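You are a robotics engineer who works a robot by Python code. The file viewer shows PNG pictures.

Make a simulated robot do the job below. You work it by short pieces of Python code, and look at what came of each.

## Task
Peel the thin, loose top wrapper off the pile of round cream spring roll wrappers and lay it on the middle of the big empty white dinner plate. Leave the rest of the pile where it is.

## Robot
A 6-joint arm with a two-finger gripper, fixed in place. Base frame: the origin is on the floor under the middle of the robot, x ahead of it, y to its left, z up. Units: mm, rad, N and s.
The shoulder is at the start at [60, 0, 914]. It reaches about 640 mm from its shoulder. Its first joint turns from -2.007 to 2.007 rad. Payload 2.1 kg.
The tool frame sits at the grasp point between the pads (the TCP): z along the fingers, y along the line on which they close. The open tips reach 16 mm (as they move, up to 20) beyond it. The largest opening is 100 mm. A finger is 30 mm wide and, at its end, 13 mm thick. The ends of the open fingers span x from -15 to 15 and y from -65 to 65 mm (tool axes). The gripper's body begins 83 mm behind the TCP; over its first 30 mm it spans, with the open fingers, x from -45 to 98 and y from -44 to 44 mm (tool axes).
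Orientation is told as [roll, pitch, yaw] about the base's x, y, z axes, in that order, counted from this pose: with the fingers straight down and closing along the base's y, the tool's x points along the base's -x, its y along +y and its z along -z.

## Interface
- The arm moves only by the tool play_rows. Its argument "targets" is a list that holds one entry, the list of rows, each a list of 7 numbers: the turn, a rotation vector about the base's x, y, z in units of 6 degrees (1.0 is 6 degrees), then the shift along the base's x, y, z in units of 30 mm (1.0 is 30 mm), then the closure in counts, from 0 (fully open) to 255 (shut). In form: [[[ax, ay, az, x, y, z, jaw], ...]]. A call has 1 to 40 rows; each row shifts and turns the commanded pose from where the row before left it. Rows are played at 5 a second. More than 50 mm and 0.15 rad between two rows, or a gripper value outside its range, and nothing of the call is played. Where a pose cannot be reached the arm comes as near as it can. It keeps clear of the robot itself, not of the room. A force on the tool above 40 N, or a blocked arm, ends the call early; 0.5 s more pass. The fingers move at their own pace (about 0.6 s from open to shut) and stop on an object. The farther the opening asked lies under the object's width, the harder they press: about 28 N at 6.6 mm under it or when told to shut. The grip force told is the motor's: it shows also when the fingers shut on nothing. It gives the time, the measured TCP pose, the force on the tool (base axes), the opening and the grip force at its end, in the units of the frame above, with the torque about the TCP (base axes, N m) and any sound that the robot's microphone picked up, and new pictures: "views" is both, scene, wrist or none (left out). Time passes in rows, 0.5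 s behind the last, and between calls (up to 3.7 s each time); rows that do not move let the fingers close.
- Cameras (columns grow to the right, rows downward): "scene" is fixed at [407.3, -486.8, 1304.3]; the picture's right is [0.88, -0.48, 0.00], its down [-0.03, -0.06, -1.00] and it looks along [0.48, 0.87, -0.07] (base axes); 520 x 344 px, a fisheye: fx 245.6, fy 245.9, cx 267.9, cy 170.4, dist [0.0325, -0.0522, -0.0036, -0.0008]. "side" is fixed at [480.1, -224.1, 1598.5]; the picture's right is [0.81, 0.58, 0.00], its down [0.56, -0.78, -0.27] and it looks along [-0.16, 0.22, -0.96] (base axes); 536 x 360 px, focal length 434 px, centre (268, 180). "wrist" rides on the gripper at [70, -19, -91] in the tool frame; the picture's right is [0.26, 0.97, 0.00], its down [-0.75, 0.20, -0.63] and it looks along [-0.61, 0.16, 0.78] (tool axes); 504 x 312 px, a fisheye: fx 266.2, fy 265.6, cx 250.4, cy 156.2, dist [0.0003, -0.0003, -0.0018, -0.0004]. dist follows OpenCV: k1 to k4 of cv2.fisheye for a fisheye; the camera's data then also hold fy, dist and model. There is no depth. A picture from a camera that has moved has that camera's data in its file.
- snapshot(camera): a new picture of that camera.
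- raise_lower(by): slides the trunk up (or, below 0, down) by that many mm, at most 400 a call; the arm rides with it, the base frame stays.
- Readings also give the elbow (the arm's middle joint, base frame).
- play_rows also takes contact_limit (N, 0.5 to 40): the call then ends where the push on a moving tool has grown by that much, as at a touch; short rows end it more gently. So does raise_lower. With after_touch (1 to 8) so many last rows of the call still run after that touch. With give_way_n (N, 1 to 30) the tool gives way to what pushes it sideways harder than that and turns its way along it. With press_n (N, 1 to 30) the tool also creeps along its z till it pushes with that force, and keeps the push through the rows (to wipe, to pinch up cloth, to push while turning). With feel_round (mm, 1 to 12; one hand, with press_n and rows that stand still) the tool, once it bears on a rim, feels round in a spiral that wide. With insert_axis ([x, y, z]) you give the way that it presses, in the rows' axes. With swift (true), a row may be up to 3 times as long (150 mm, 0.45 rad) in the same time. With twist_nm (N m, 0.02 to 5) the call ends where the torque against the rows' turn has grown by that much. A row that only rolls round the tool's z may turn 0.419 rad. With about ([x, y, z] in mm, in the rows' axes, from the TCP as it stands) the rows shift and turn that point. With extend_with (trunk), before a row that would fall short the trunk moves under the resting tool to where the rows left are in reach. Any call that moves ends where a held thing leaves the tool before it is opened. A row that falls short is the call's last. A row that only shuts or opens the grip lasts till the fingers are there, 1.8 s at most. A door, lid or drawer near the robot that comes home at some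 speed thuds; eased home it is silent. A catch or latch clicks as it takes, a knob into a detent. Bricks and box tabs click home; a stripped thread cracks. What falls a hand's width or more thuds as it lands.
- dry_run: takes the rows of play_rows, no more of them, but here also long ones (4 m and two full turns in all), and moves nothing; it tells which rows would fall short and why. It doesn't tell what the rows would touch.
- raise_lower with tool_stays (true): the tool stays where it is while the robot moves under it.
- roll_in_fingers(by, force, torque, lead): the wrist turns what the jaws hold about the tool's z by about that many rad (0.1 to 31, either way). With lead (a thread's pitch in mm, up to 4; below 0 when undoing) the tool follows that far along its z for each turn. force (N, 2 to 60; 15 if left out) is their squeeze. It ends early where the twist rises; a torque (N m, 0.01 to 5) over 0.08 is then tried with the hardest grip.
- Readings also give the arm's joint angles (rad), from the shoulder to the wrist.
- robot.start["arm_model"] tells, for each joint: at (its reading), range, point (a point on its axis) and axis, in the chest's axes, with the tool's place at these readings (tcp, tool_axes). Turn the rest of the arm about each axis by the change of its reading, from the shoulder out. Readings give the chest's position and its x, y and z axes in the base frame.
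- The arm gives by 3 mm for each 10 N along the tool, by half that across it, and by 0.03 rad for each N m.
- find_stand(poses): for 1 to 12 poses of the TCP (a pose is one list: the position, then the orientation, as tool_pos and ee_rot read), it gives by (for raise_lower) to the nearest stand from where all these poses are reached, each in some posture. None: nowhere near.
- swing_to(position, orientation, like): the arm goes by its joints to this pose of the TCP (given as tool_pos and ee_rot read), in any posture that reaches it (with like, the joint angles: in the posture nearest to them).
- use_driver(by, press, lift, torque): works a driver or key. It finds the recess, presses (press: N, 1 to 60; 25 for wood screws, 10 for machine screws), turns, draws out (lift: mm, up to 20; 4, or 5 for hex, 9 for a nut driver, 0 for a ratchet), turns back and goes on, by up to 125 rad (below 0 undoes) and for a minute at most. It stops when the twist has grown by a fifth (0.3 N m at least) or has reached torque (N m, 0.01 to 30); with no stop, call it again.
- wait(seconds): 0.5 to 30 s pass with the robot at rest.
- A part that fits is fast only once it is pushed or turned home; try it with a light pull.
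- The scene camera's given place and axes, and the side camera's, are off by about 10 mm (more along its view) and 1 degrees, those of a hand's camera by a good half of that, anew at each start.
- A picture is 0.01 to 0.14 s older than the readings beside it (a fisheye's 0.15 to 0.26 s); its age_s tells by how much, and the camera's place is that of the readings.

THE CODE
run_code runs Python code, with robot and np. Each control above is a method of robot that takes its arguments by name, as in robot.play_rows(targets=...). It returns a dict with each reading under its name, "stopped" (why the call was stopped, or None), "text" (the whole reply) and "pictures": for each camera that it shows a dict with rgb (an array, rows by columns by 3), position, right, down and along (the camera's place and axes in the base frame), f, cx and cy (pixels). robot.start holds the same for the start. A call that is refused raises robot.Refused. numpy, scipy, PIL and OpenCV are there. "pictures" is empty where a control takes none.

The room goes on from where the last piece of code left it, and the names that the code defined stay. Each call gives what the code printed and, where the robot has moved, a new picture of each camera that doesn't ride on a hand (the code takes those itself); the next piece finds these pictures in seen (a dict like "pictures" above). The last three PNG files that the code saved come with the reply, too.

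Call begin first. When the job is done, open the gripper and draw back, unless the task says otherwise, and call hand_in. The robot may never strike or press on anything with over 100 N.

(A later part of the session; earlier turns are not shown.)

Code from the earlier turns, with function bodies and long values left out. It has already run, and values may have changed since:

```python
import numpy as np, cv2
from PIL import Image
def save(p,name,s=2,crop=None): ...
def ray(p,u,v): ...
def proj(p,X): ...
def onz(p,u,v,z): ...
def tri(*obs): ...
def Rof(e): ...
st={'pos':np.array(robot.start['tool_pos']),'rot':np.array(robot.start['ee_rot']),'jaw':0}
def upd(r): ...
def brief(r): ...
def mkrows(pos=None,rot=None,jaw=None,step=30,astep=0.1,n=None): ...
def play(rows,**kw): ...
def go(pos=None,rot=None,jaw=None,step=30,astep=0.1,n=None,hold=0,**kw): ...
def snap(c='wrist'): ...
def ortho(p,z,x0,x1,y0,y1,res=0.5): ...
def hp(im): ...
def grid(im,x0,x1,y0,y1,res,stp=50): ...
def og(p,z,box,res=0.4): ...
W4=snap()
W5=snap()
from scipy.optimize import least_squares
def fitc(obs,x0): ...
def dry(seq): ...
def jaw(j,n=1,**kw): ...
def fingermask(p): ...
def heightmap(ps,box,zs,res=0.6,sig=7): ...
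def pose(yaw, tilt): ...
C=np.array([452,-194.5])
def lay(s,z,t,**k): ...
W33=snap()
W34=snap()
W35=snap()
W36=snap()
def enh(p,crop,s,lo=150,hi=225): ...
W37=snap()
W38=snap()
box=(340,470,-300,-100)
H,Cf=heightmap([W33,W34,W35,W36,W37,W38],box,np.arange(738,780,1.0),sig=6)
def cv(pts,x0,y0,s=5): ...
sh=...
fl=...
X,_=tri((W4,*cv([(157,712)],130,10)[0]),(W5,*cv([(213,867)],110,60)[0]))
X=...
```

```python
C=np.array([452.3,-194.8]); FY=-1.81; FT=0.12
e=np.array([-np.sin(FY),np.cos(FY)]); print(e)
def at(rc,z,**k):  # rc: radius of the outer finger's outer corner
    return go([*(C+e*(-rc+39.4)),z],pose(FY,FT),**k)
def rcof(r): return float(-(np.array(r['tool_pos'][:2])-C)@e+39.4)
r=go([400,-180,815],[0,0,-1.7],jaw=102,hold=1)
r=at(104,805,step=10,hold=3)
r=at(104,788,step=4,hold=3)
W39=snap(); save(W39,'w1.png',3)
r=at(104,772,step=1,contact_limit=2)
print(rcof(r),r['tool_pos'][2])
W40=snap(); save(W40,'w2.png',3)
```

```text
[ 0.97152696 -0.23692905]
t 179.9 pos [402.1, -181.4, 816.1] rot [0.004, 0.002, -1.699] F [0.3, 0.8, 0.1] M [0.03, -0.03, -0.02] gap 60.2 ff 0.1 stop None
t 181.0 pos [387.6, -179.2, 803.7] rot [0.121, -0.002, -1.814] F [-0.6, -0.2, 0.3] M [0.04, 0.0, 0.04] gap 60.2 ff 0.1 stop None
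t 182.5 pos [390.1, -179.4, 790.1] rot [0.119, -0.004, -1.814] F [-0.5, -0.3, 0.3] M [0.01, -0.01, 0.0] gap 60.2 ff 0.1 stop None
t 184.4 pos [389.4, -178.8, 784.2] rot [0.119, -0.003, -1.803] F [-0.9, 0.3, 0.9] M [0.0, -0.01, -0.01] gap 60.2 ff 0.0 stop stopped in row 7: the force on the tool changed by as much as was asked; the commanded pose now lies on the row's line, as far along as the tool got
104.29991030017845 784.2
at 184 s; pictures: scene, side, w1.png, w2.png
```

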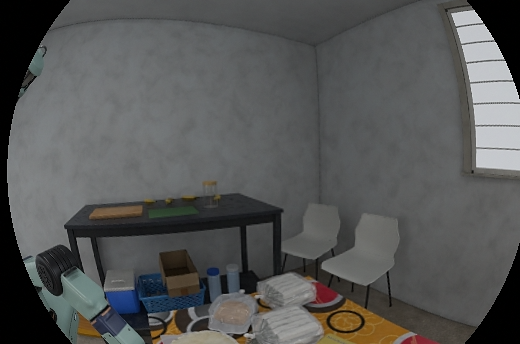

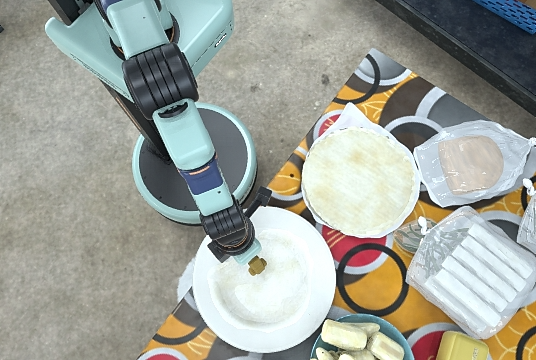

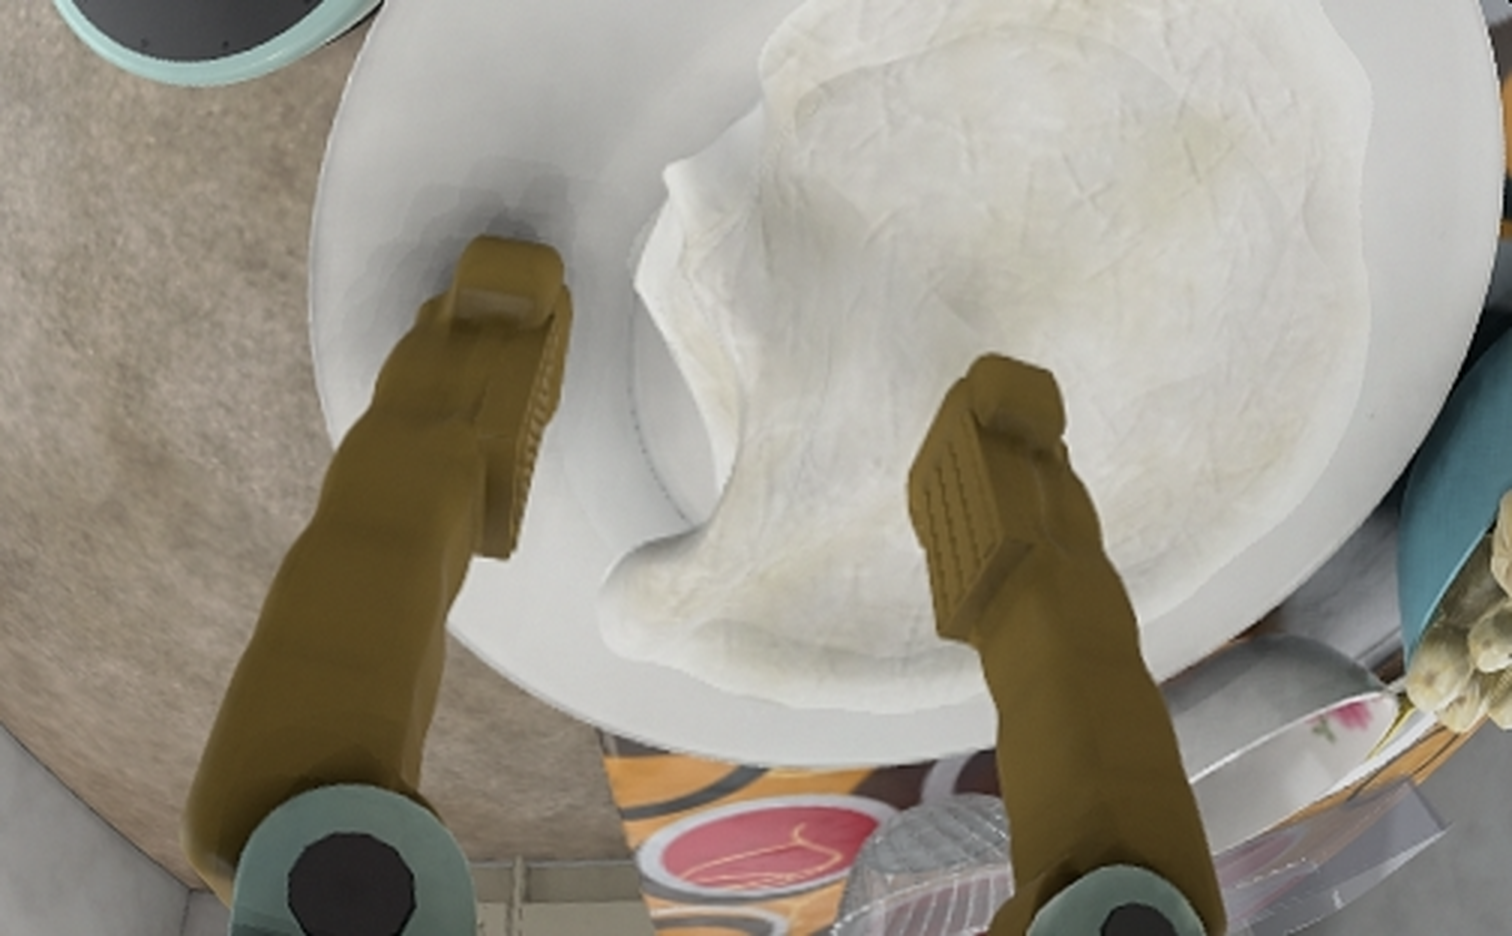

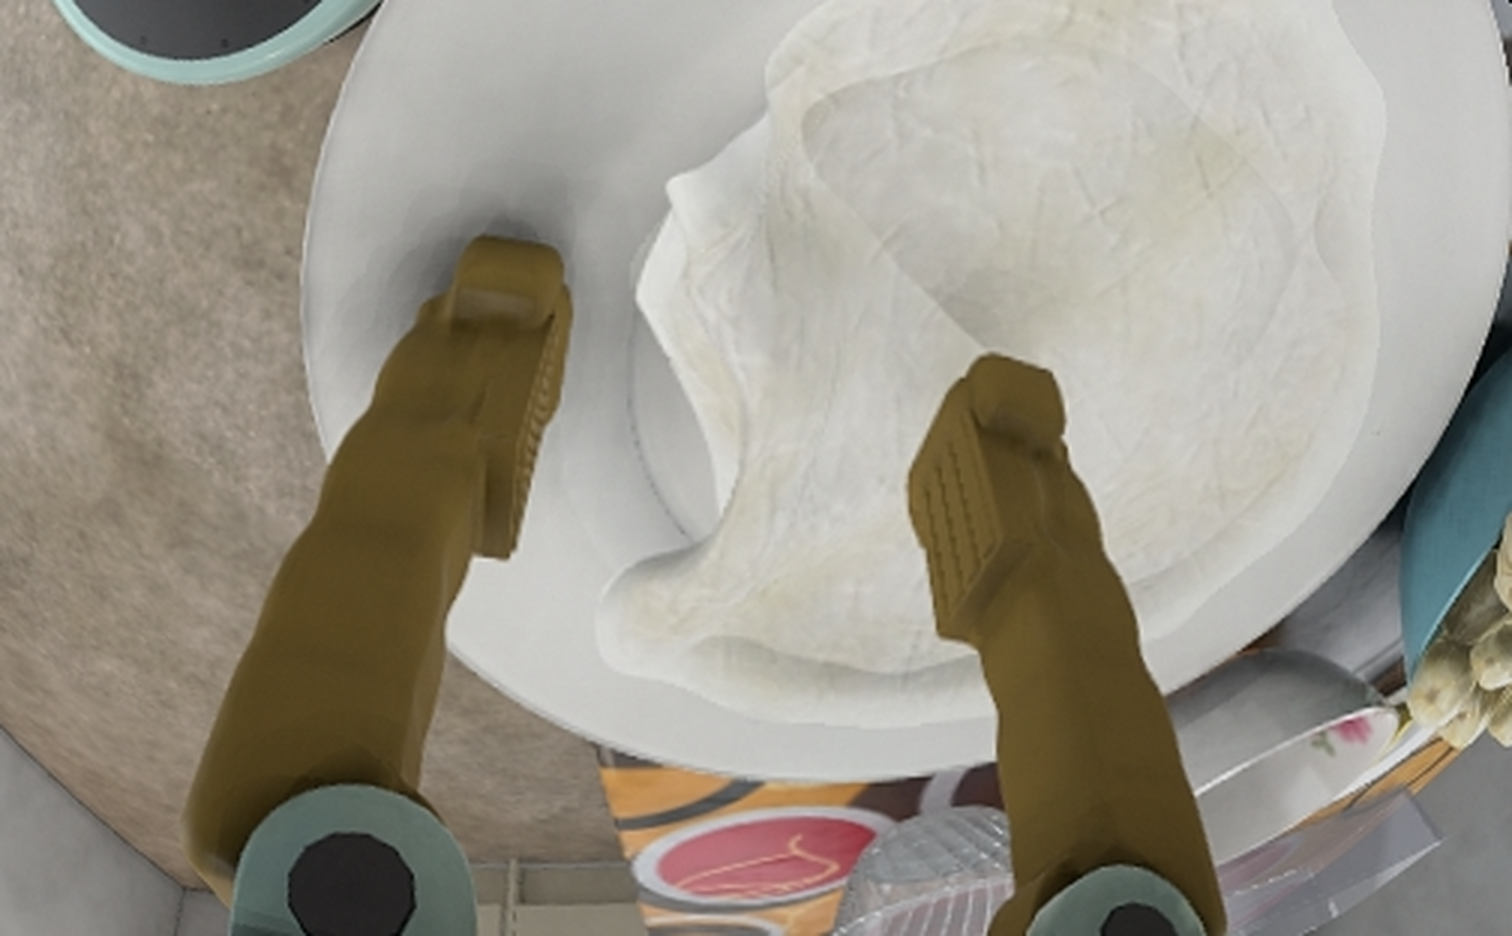

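```python
prof=[]
def probe(rc,zstart,zend,lim=3):
    at(rc,zstart,step=3,hold=2)
    r=at(rc,zend,step=0.8,contact_limit=lim)
    prof.append((round(rcof(r),1),r['tool_pos'][2],r['contact_force'])); print('>>',prof[-1])
    return r
at(104,789,step=3,hold=1)
probe(104,787,775)
at(104,788,step=3)
probe(96,786,772)
at(96,787,step=3)
probe(90,784,768)
W41=snap(); save(W41,'w2.png',3)
```

```text
t 185.0 pos [389.5, -181.8, 789.7] rot [0.12, -0.005, -1.814] F [0.0, 0.3, 0.5] M [0.03, -0.01, -0.02] gap 60.2 ff 0.0 stop None
t 185.9 pos [391.3, -178.2, 786.7] rot [0.121, 0.005, -1.812] F [0.1, 0.0, -0.3] M [-0.02, 0.02, 0.02] gap 60.2 ff 0.1 stop None
t 187.6 pos [389.1, -178.5, 784.6] rot [0.121, 0.005, -1.812] F [-0.2, 0.4, 0.2] M [0.0, 0.03, -0.01] gap 60.2 ff 0.1 stop stopped in row 6: the force on the tool changed by as much as was asked; the commanded pose now lies on the row's line, as far along as the tool got
>> (104.7, 784.6, [-0.2, 0.4, 0.2])
t 188.3 pos [391.1, -179.2, 787.4] rot [0.118, -0.004, -1.804] F [0.6, -0.7, 0.0] M [-0.04, 0.02, -0.05] gap 60.2 ff 0.0 stop None
t 189.4 pos [396.0, -181.0, 785.8] rot [0.118, 0.006, -1.814] F [1.3, -0.7, -0.4] M [-0.01, -0.02, -0.01] gap 60.2 ff 0.0 stop None
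t 191.7 pos [398.6, -181.1, 781.9] rot [0.118, 0.004, -1.812] F [0.4, -0.1, 1.8] M [0.03, 0.01, 0.04] gap 59.2 ff 0.0 stop stopped in row 9: the force on the tool changed by as much as was asked; the commanded pose now lies on the row's line, as far along as the tool got
>> (94.8, 781.9, [0.4, -0.1, 1.8])
t 192.3 pos [396.6, -182.2, 788.3] rot [0.117, -0.001, -1.812] F [0.3, -0.2, -0.2] M [-0.01, -0.02, 0.03] gap 60.1 ff 0.0 stop None
t 193.4 pos [402.7, -182.6, 782.8] rot [0.124, -0.005, -1.805] F [-0.8, -0.1, -0.3] M [0.0, 0.01, -0.02] gap 60.1 ff 0.0 stop None
t 195.8 pos [403.3, -182.5, 777.5] rot [0.127, 0.002, -1.814] F [1.1, -0.4, 0.6] M [0.01, -0.02, -0.02] gap 59.5 ff 0.0 stop stopped in row 10: the force on the tool changed by as much as was asked; the commanded pose now lies on the row's line, as far along as the tool got
>> (89.9, 777.5, [1.1, -0.4, 0.6])
at 196 s; pictures: scene, side, w2.png
```

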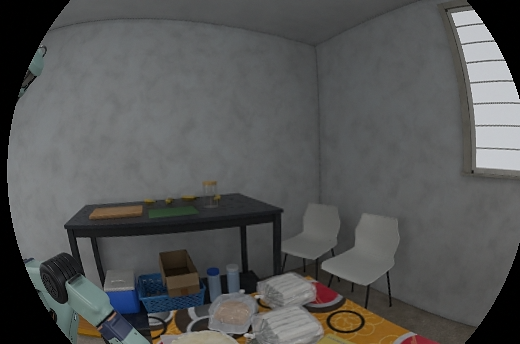

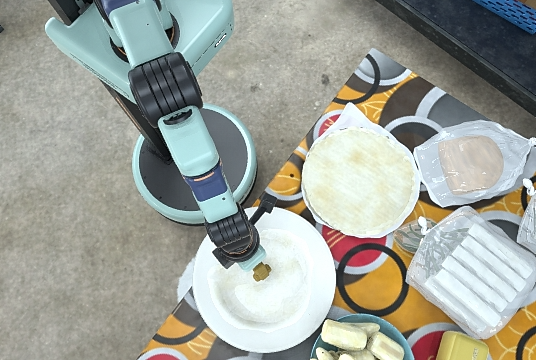

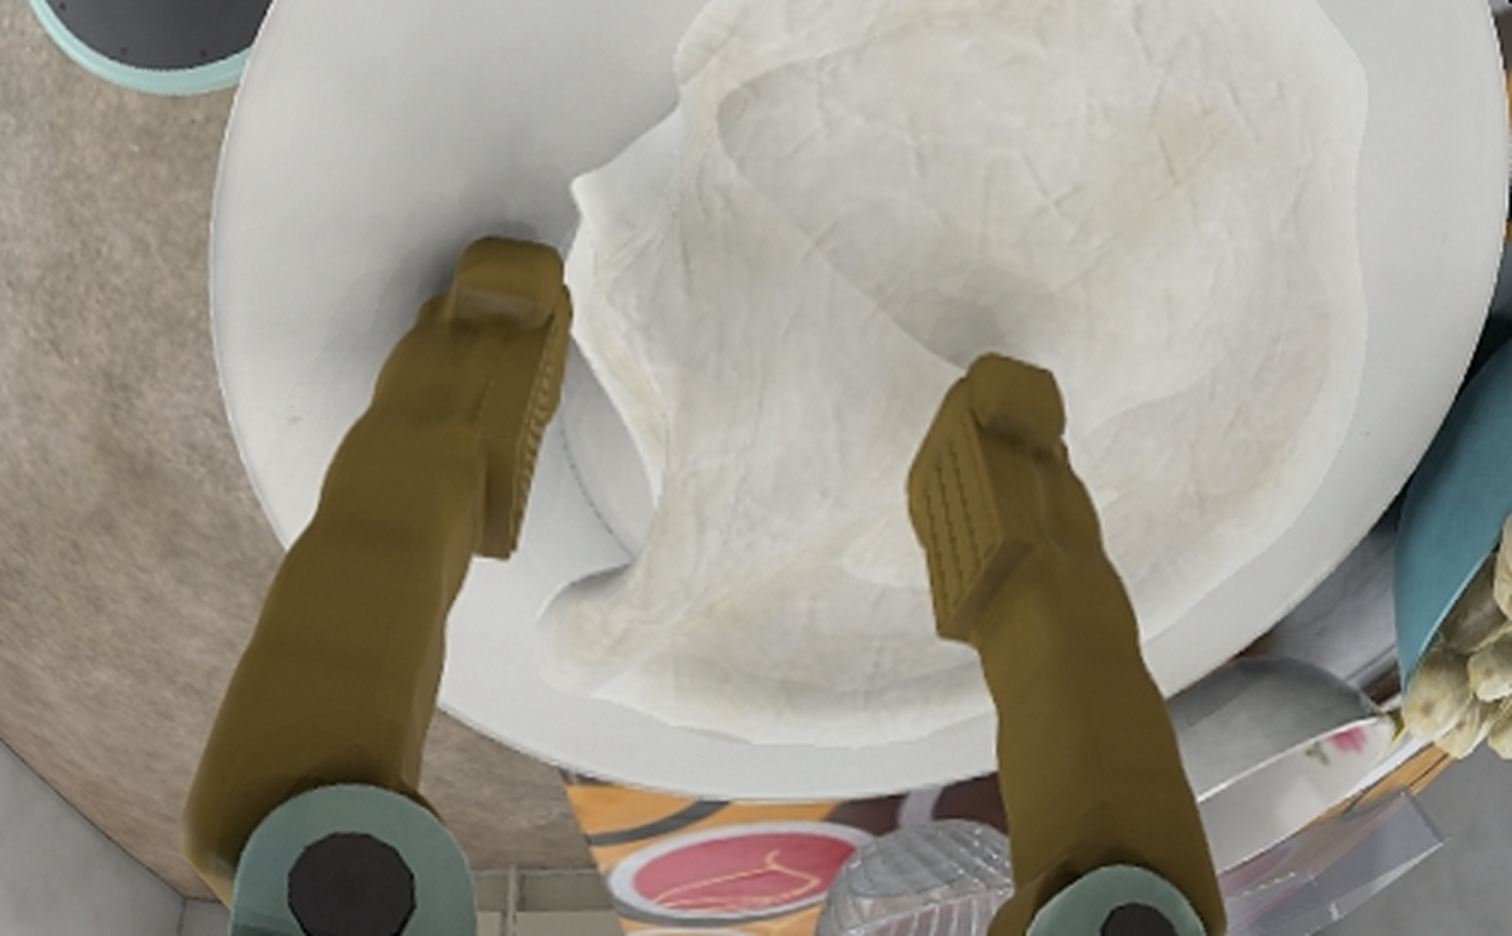

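```python
at(90,786,step=3)
at(82,785,step=2)
at(76,779,step=2,hold=2)
W42=snap(); save(W42,'w1.png',3)
```

```text
t 196.7 pos [402.6, -181.8, 785.7] rot [0.116, -0.003, -1.804] F [-0.1, 0.4, -0.5] M [-0.01, -0.01, -0.03] gap 59.8 ff 0.1 stop None
t 198.2 pos [410.4, -185.1, 786.0] rot [0.119, 0.004, -1.812] F [-0.3, 0.3, -1.4] M [-0.04, 0.05, -0.02] gap 59.8 ff 0.0 stop None
t 199.9 pos [417.1, -185.8, 777.2] rot [0.121, -0.002, -1.813] F [-0.8, -0.3, -0.2] M [-0.01, -0.01, 0.0] gap 59.8 ff 0.1 stop None
at 200 s; pictures: scene, side, w1.png
```

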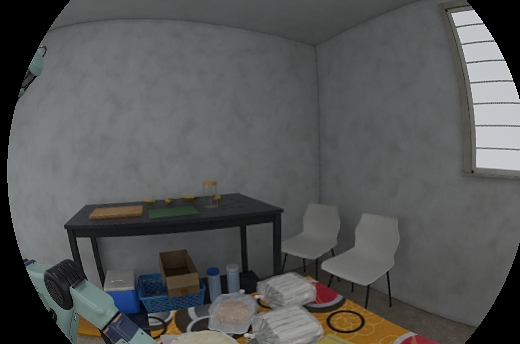

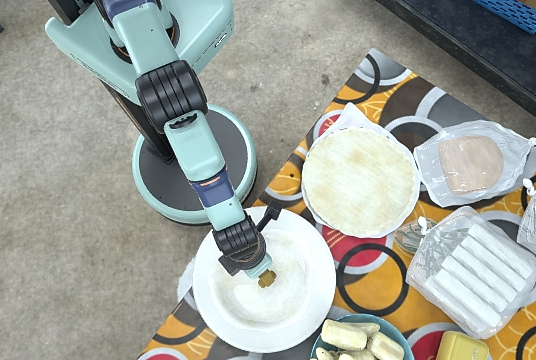

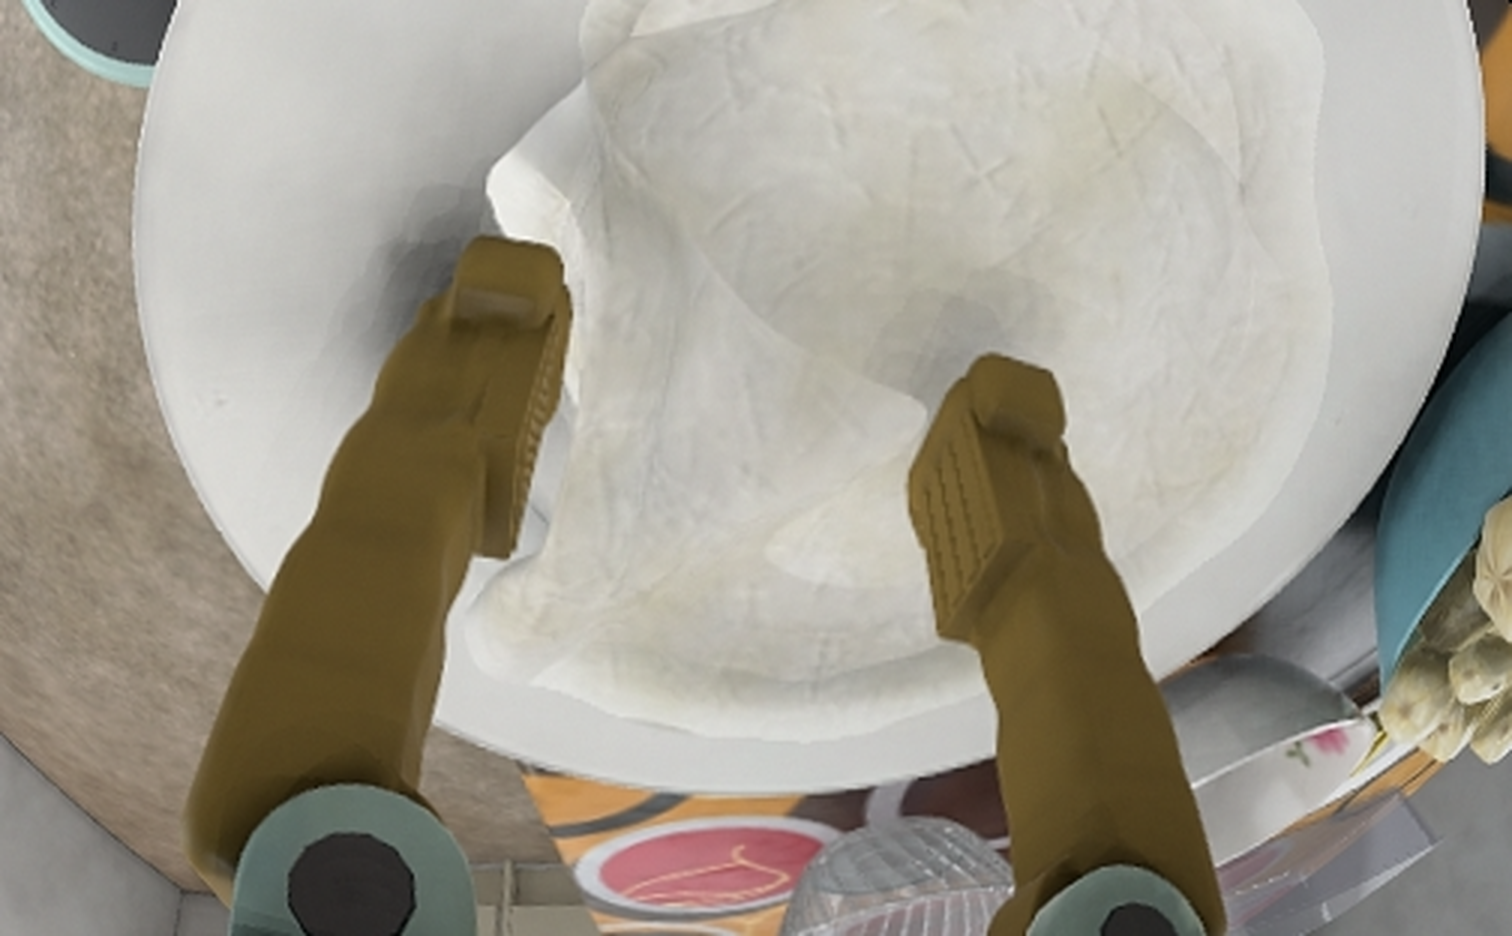

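```python
at(73,774,step=1.5,contact_limit=3)
r=at(72.5,763,step=0.8,contact_limit=3)
print(rcof(r),r['tool_pos'][2])
W43=snap(); save(W43,'w1.png',3)
```

```text
t 200.8 pos [420.3, -186.8, 776.2] rot [0.117, -0.001, -1.803] F [0.6, -0.1, 0.8] M [0.0, 0.03, 0.0] gap 59.8 ff 0.0 stop None
t 203.1 pos [420.3, -186.9, 771.4] rot [0.117, -0.002, -1.809] F [0.7, 0.6, 0.7] M [0.0, 0.02, -0.03] gap 59.8 ff 0.1 stop stopped in row 9: the force on the tool changed by as much as was asked; the commanded pose now lies on the row's line, as far along as the tool got
72.36060207092302 771.4
at 203 s; pictures: scene, side, w1.png
```

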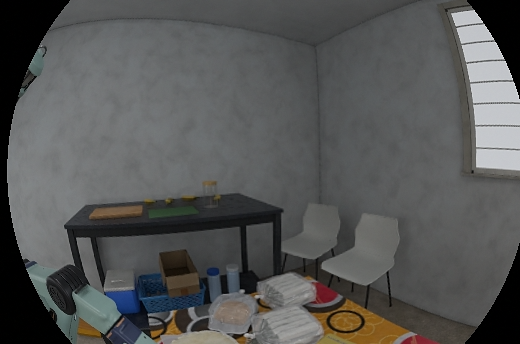

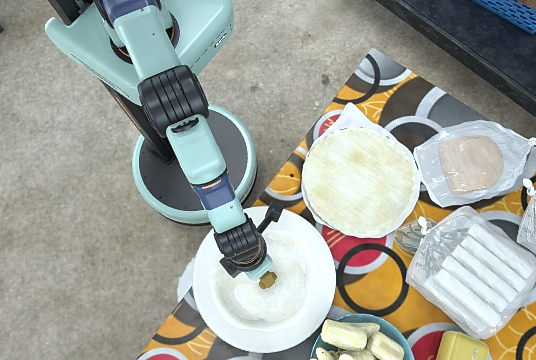

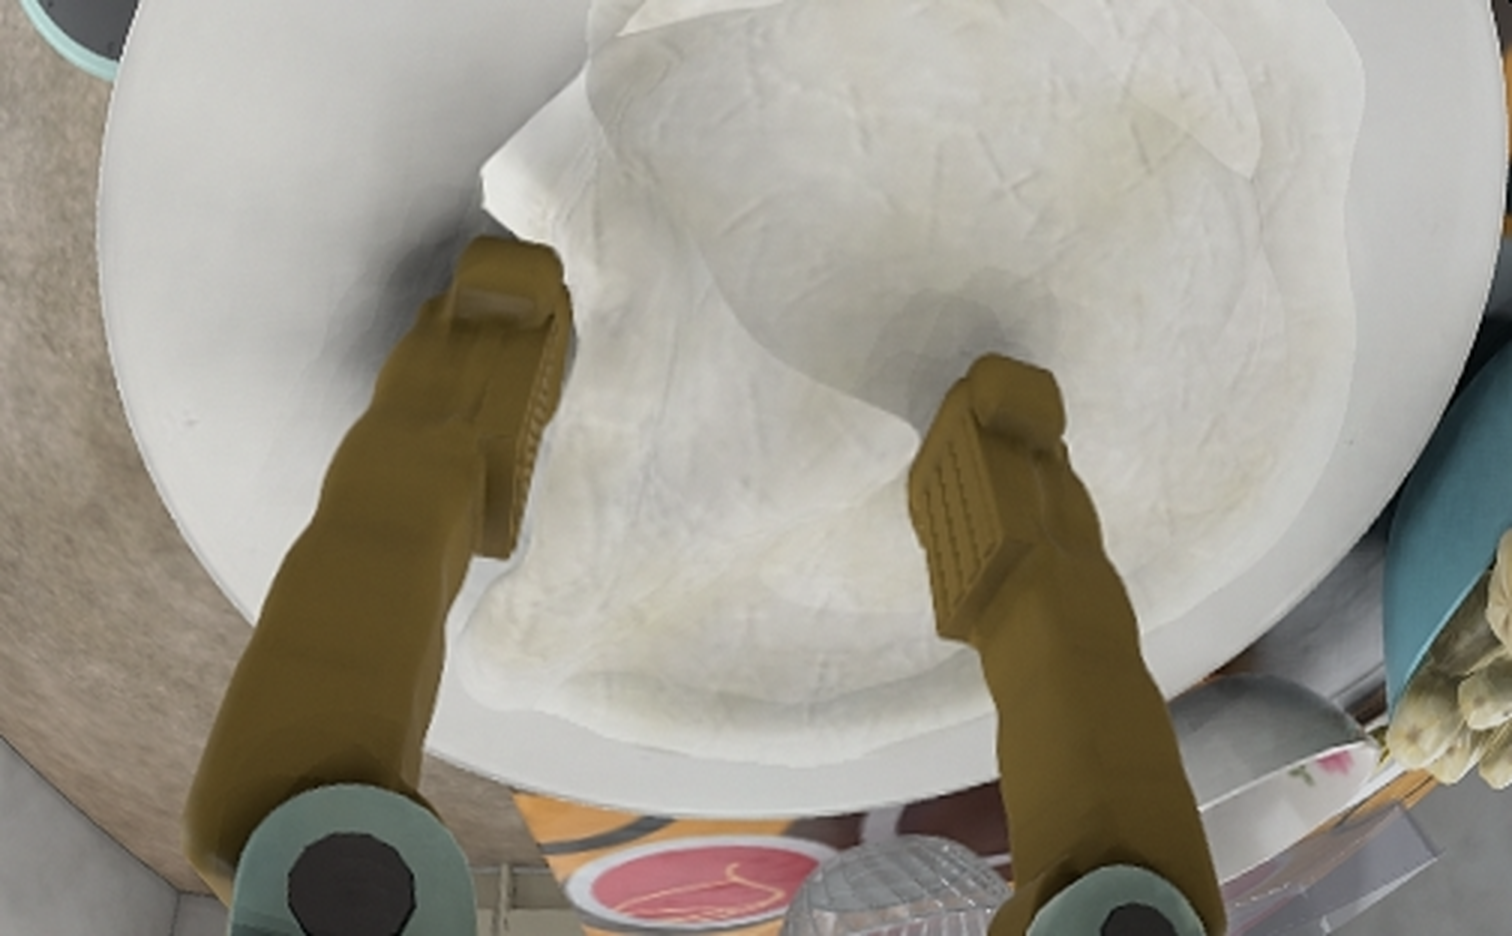

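```python
rows=[[0]*6+[102]]*5+[[0,0,0,*(-e*1.0/30),0,102]]*8+[[0]*6+[102]]*2
r=play(rows,press_n=3)
print(rcof(r),r['tool_pos'][2])
W44=snap(); save(W44,'w1.png',3)
```

```text
t 206.2 pos [412.3, -185.2, 771.9] rot [0.117, -0.002, -1.809] F [-0.2, -0.6, 3.1] M [0.0, 0.11, 0.03] gap 59.5 ff 0.0 stop None
80.53559710026549 771.9
at 206 s; pictures: scene, side, w1.png
```

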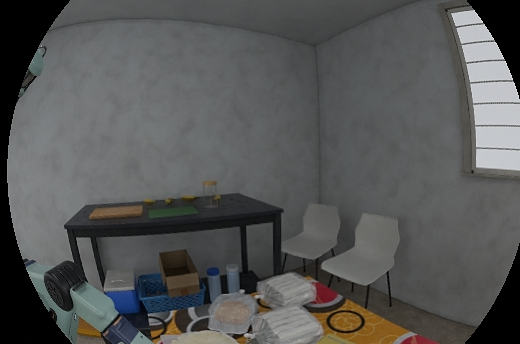

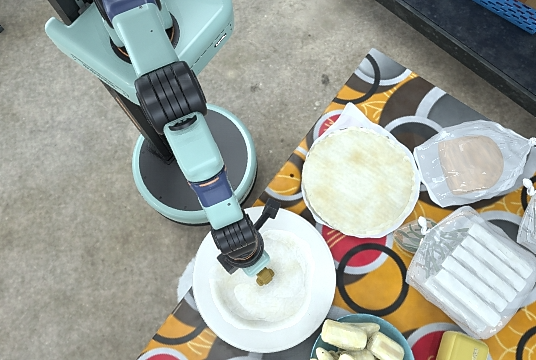

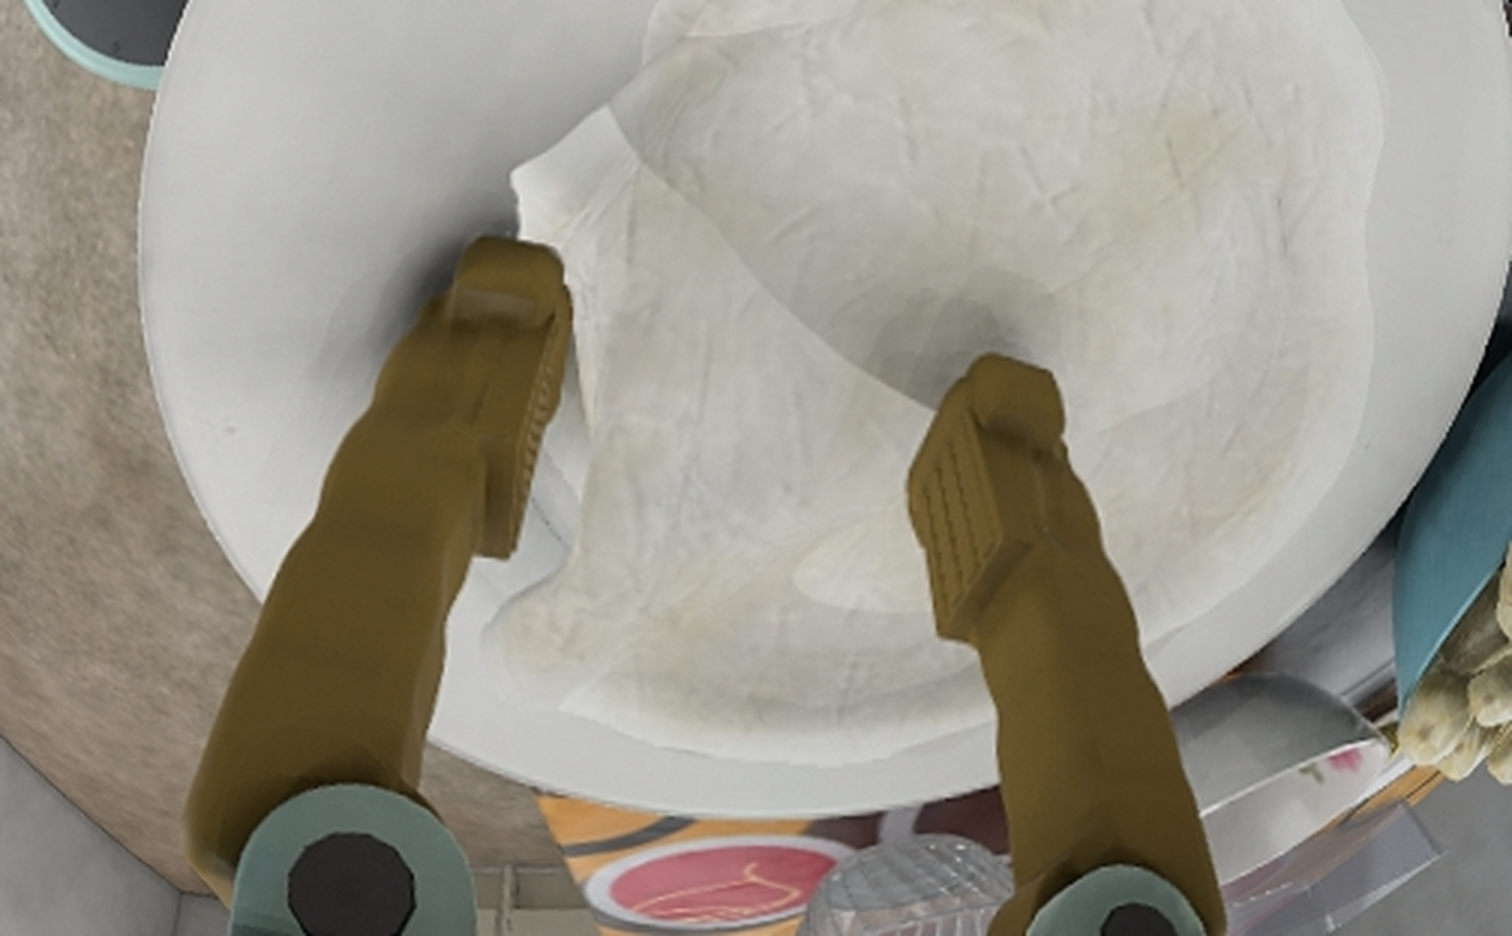

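```python
def stroke(dr,dz,n,lim=6):
    r=play([[0,0,0,*(-e*dr/n/30),dz/n/30,102]]*n,contact_limit=lim); print('  rc',round(rcof(r),1),'z',r['tool_pos'][2]); return r
r=stroke(3,0.8,3)
r=stroke(6.5,5,6)
W45=snap(); save(W45,'w1.png',3)
```

```text
t 207.2 pos [410.4, -184.6, 772.1] rot [0.117, -0.002, -1.809] F [0.8, -1.0, 0.3] M [-0.01, -0.01, -0.01] gap 59.5 ff 0.0 stop None
  rc 82.5 z 772.1
t 208.7 pos [404.0, -183.0, 775.0] rot [0.12, -0.001, -1.809] F [2.1, -0.4, -0.2] M [-0.02, 0.01, 0.01] gap 59.5 ff 0.0 stop None
  rc 89.1 z 775.0
at 209 s; pictures: scene, side, w1.png
```

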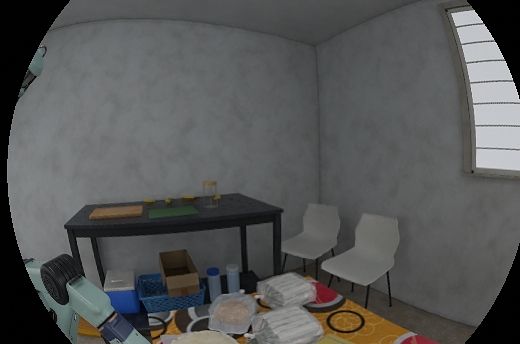

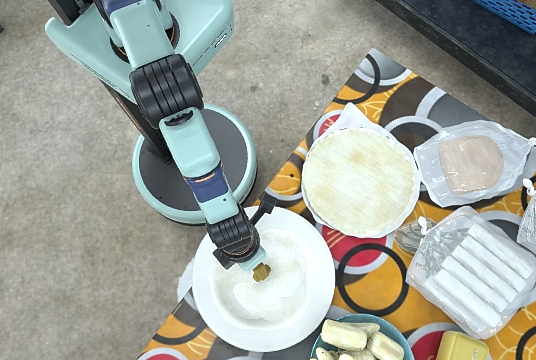

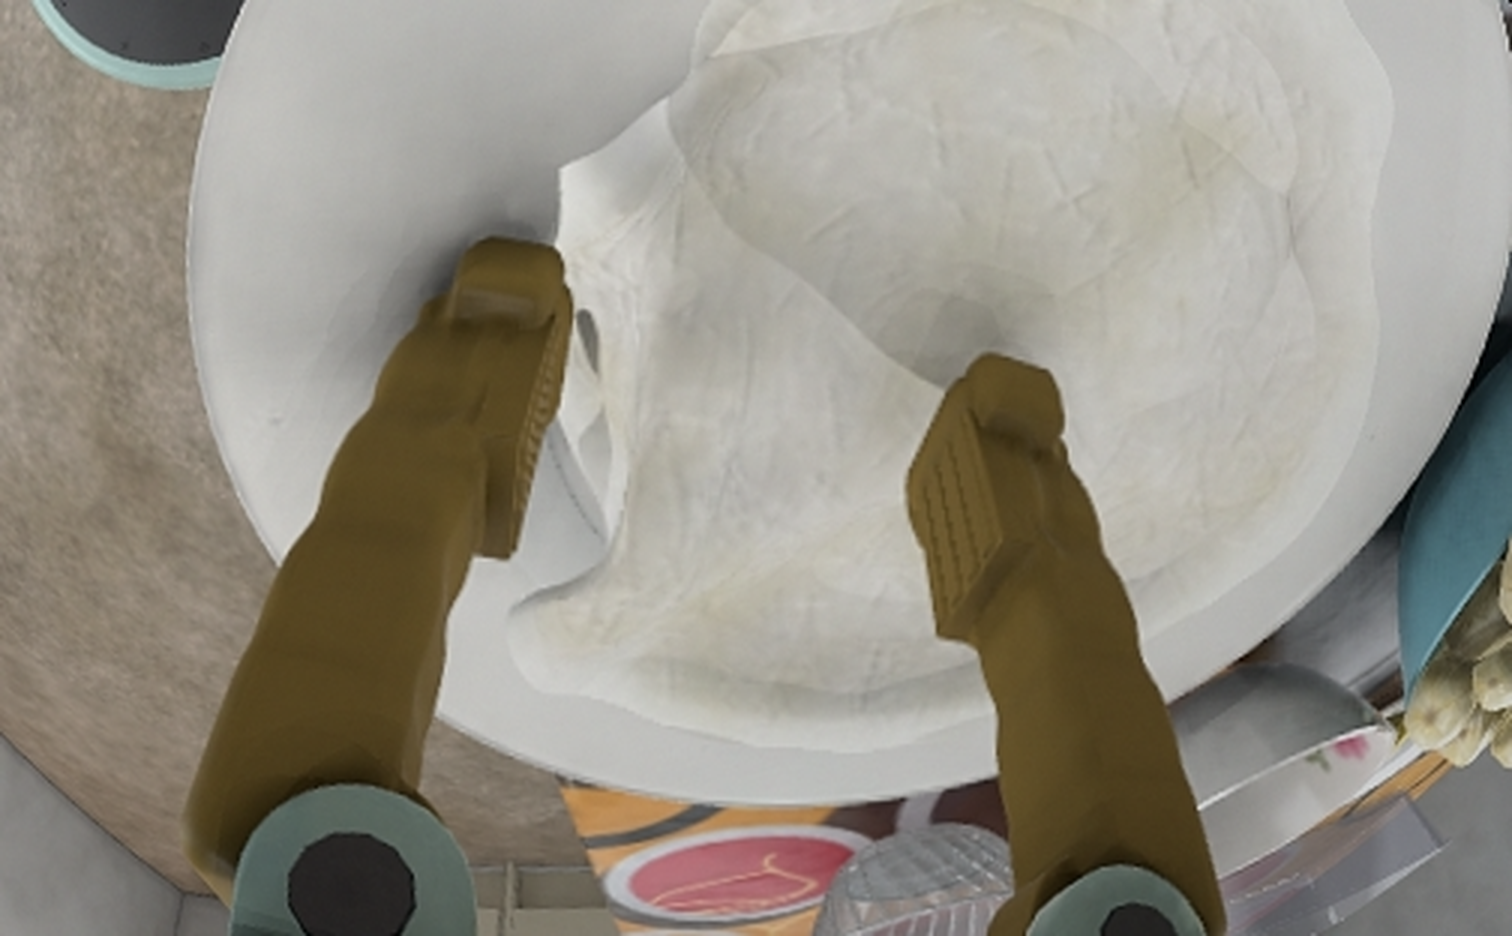

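```python
r=go(st['pos']+[0,0,22],step=3,hold=2)
W46=snap(); Image.fromarray(enh(W46,(110,20,370,220),5)).save('w1.png')
r=go([385,-180,805],[0,0,-1.0],jaw=0,hold=1)
r=go([365,-190,800],[0,-0.05,-0.2],hold=3)
W47=snap(); Image.fromarray(enh(W47,(110,20,370,220),5)).save('w2.png')
save(W47,'w3.png',3)
```

```text
t 211.0 pos [401.0, -183.4, 797.4] rot [0.118, -0.003, -1.809] F [0.0, 0.1, 0.3] M [-0.01, 0.04, 0.0] gap 60.1 ff 0.1 stop None
t 213.3 pos [385.8, -179.7, 804.7] rot [0.006, 0.003, -0.997] F [0.5, -0.9, -0.4] M [0.01, -0.01, -0.01] gap 99.9 ff 0.0 stop None
t 215.6 pos [366.2, -190.3, 800.5] rot [-0.008, -0.051, -0.205] F [-0.2, -0.5, -0.3] M [-0.04, 0.01, -0.02] gap 99.9 ff 0.0 stop None
at 216 s; pictures: scene, side, w1.png, w2.png, w3.png
```

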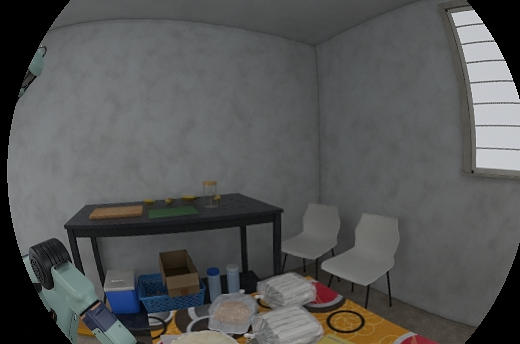

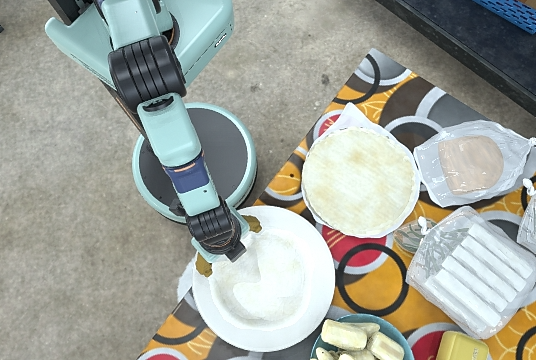

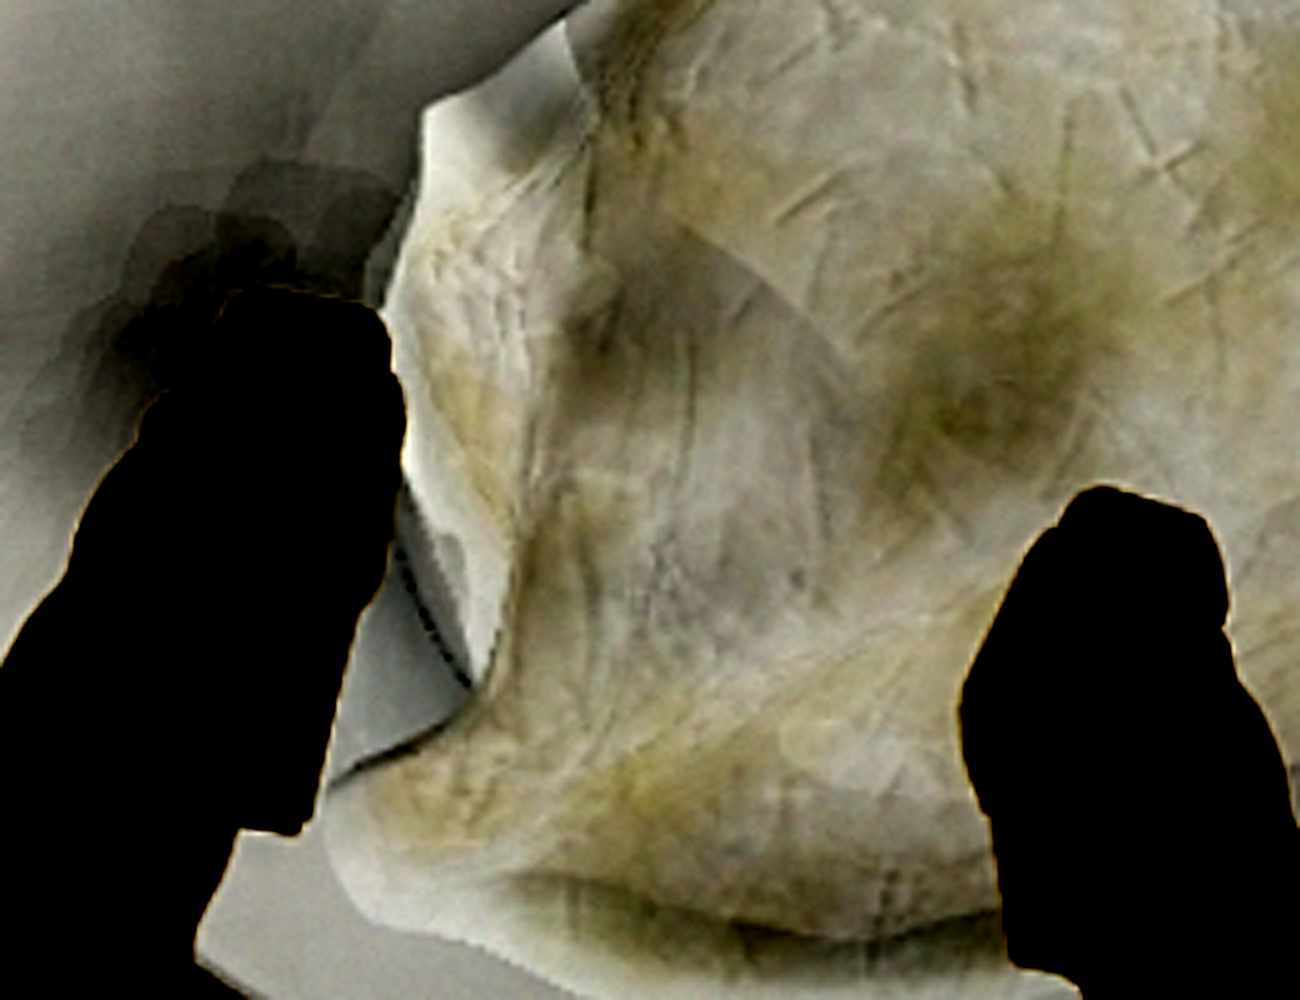

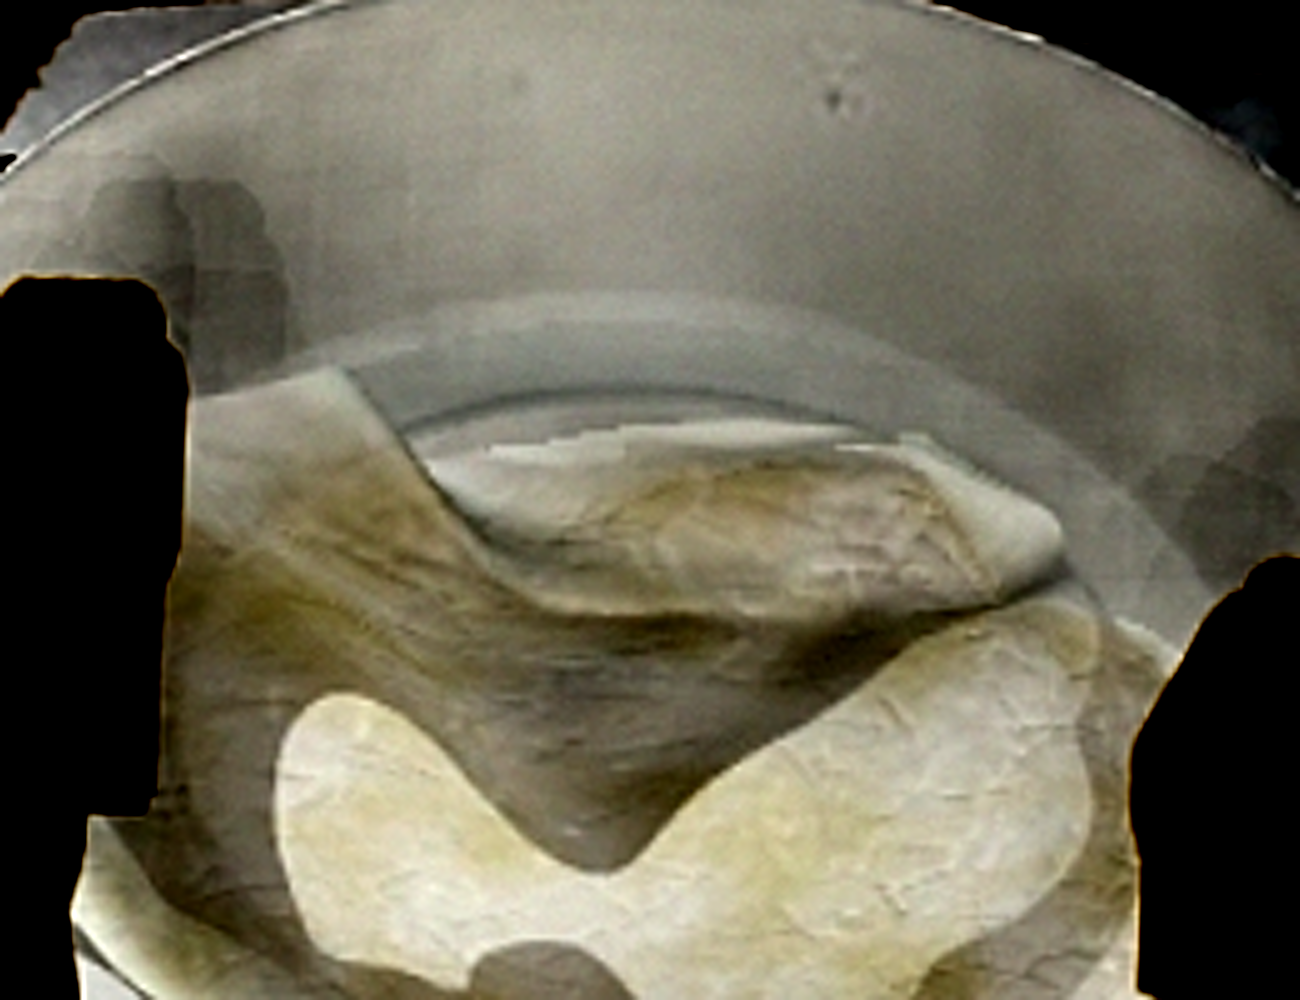

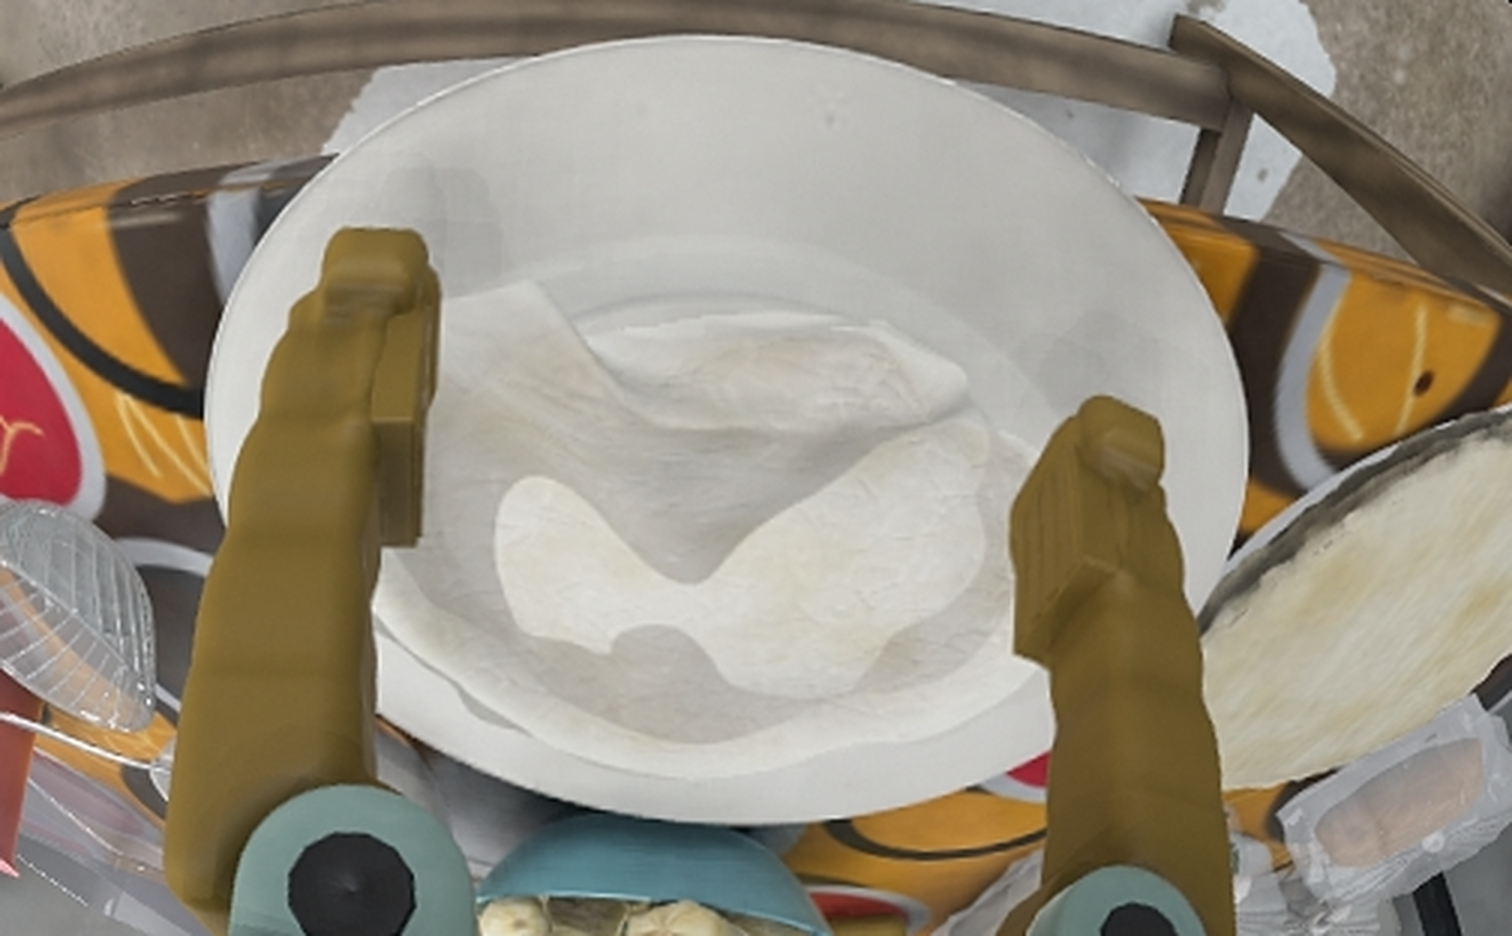

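```python
r=go([385,-175,810],[0,0,-0.9],hold=3); W48=snap()
r=go([395,-165,800],[0,0,-1.6],hold=3); W49=snap()
Image.fromarray(enh(W49,(110,20,370,220),5)).save('w1.png')
rim=[(W47,3,[(700,36),(400,112),(240,280),(206,420),(1000,90),(1150,210),(1247,430),(1230,570),(950,772),(720,824),(500,785)])]
def fitc2(obs,z):
    s=least_squares(lambda q:[np.linalg.norm(onz(p,(u+.5)/s-.5,(v+.5)/s-.5,z)[:2]-q[:2])-q[2] for p,s,pts in obs for u,v in pts],[450,-195,135]); return s.x.round(1),np.abs(s.fun).max().round(1)
print(fitc2(rim,763))
print('speck now',onz(W47,*cv([(833,100)],110,20)[0],757.6).round(1),'before',onz(W37,*cv([(840,118)],110,20)[0],757.6).round(1))
box=(340,470,-300,-100)
H,Cf=heightmap([W46,W47,W48,W49],box,np.arange(740,776,1.0),sig=5)
print('    ',' '.join('%4d'%y for y in range(-150,-260,-10)))
for x in range(440,360,-4):
    print(x,' ',' '.join('%4d'%H[int((470-x)/.6),int((-100-y)/.6)] if Cf[int((470-x)/.6),int((-100-y)/.6)]>0.18 else '   .' for y in range(-150,-260,-10)))
b=(340,440,-270,-120)
def oe(p,z): 
    im=ortho(p,z,*b,0.2).astype(np.float32); return grid(np.clip((im-150)/75*255,0,255).astype(np.uint8),*b,0.2,20)
Image.fromarray(np.vstack([np.hstack([oe(W47,z),oe(W49,z)]) for z in (744,767)])).save('o1.png')
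```

```text
t 217.7 pos [383.9, -175.0, 811.5] rot [0.007, -0.002, -0.897] F [0.6, 0.4, -0.5] M [0.0, 0.0, 0.02] gap 99.9 ff 0.2 stop None
t 220.0 pos [395.3, -164.6, 799.7] rot [0.001, 0.003, -1.601] F [0.2, -0.4, 0.2] M [0.02, 0.02, 0.05] gap 99.9 ff 0.0 stop None
(array([ 449.7, -197.7,  136.9]), np.float64(12.6))
speck now [ 327.9 -180.   757.6] before [ 329.7 -180.   757.6]
     -150 -160 -170 -180 -190 -200 -210 -220 -230 -240 -250
440    742  746  746  745  749  750  750  742    .  749  744
436    745  747  746    .  748  751  751  744  745  751  745
432    745  746  746  748  750  753  754  747  743  744  744
428    745  745  748  749  753  749  755  749  745  744  745
424    745  741  749  749  752  740  755  749  747  746  746
420    746  772  748  750  752  751  756  754  748  746  747
416    747  766  748  752  750  755  757  755  750  746  746
412    746  748  749  754  753  756  756  756  754  753  774
408    741  748  744  756  758  756  758  762  759  764  750
404    742  749  752  758  760  756  760  762  760  775  751
400    745  753  754  759  761  764  766  763  756  775  752
396    745  753  758  747  763  764  767  764  760  755  752
392    753  754  760  750  765  761    .  768  762  771    .
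388    755  755  758  754    .  759  754  770  766  770  753
384    752  754  760  754  749  760  756  771  769  764  756
380    751  746  750  749  763  745  746  745  771  766  757
376    751  747  750  769  747  747  770  762  775  767    .
372    752  749  752  750  748  747  773  745  757  767  767
368    752  752  753  750  748  748  746  764  758  768  768
364    752  756  753  751  750  750    .    .  758  770  768
at 220 s; pictures: scene, side, w1.png, o1.png
```

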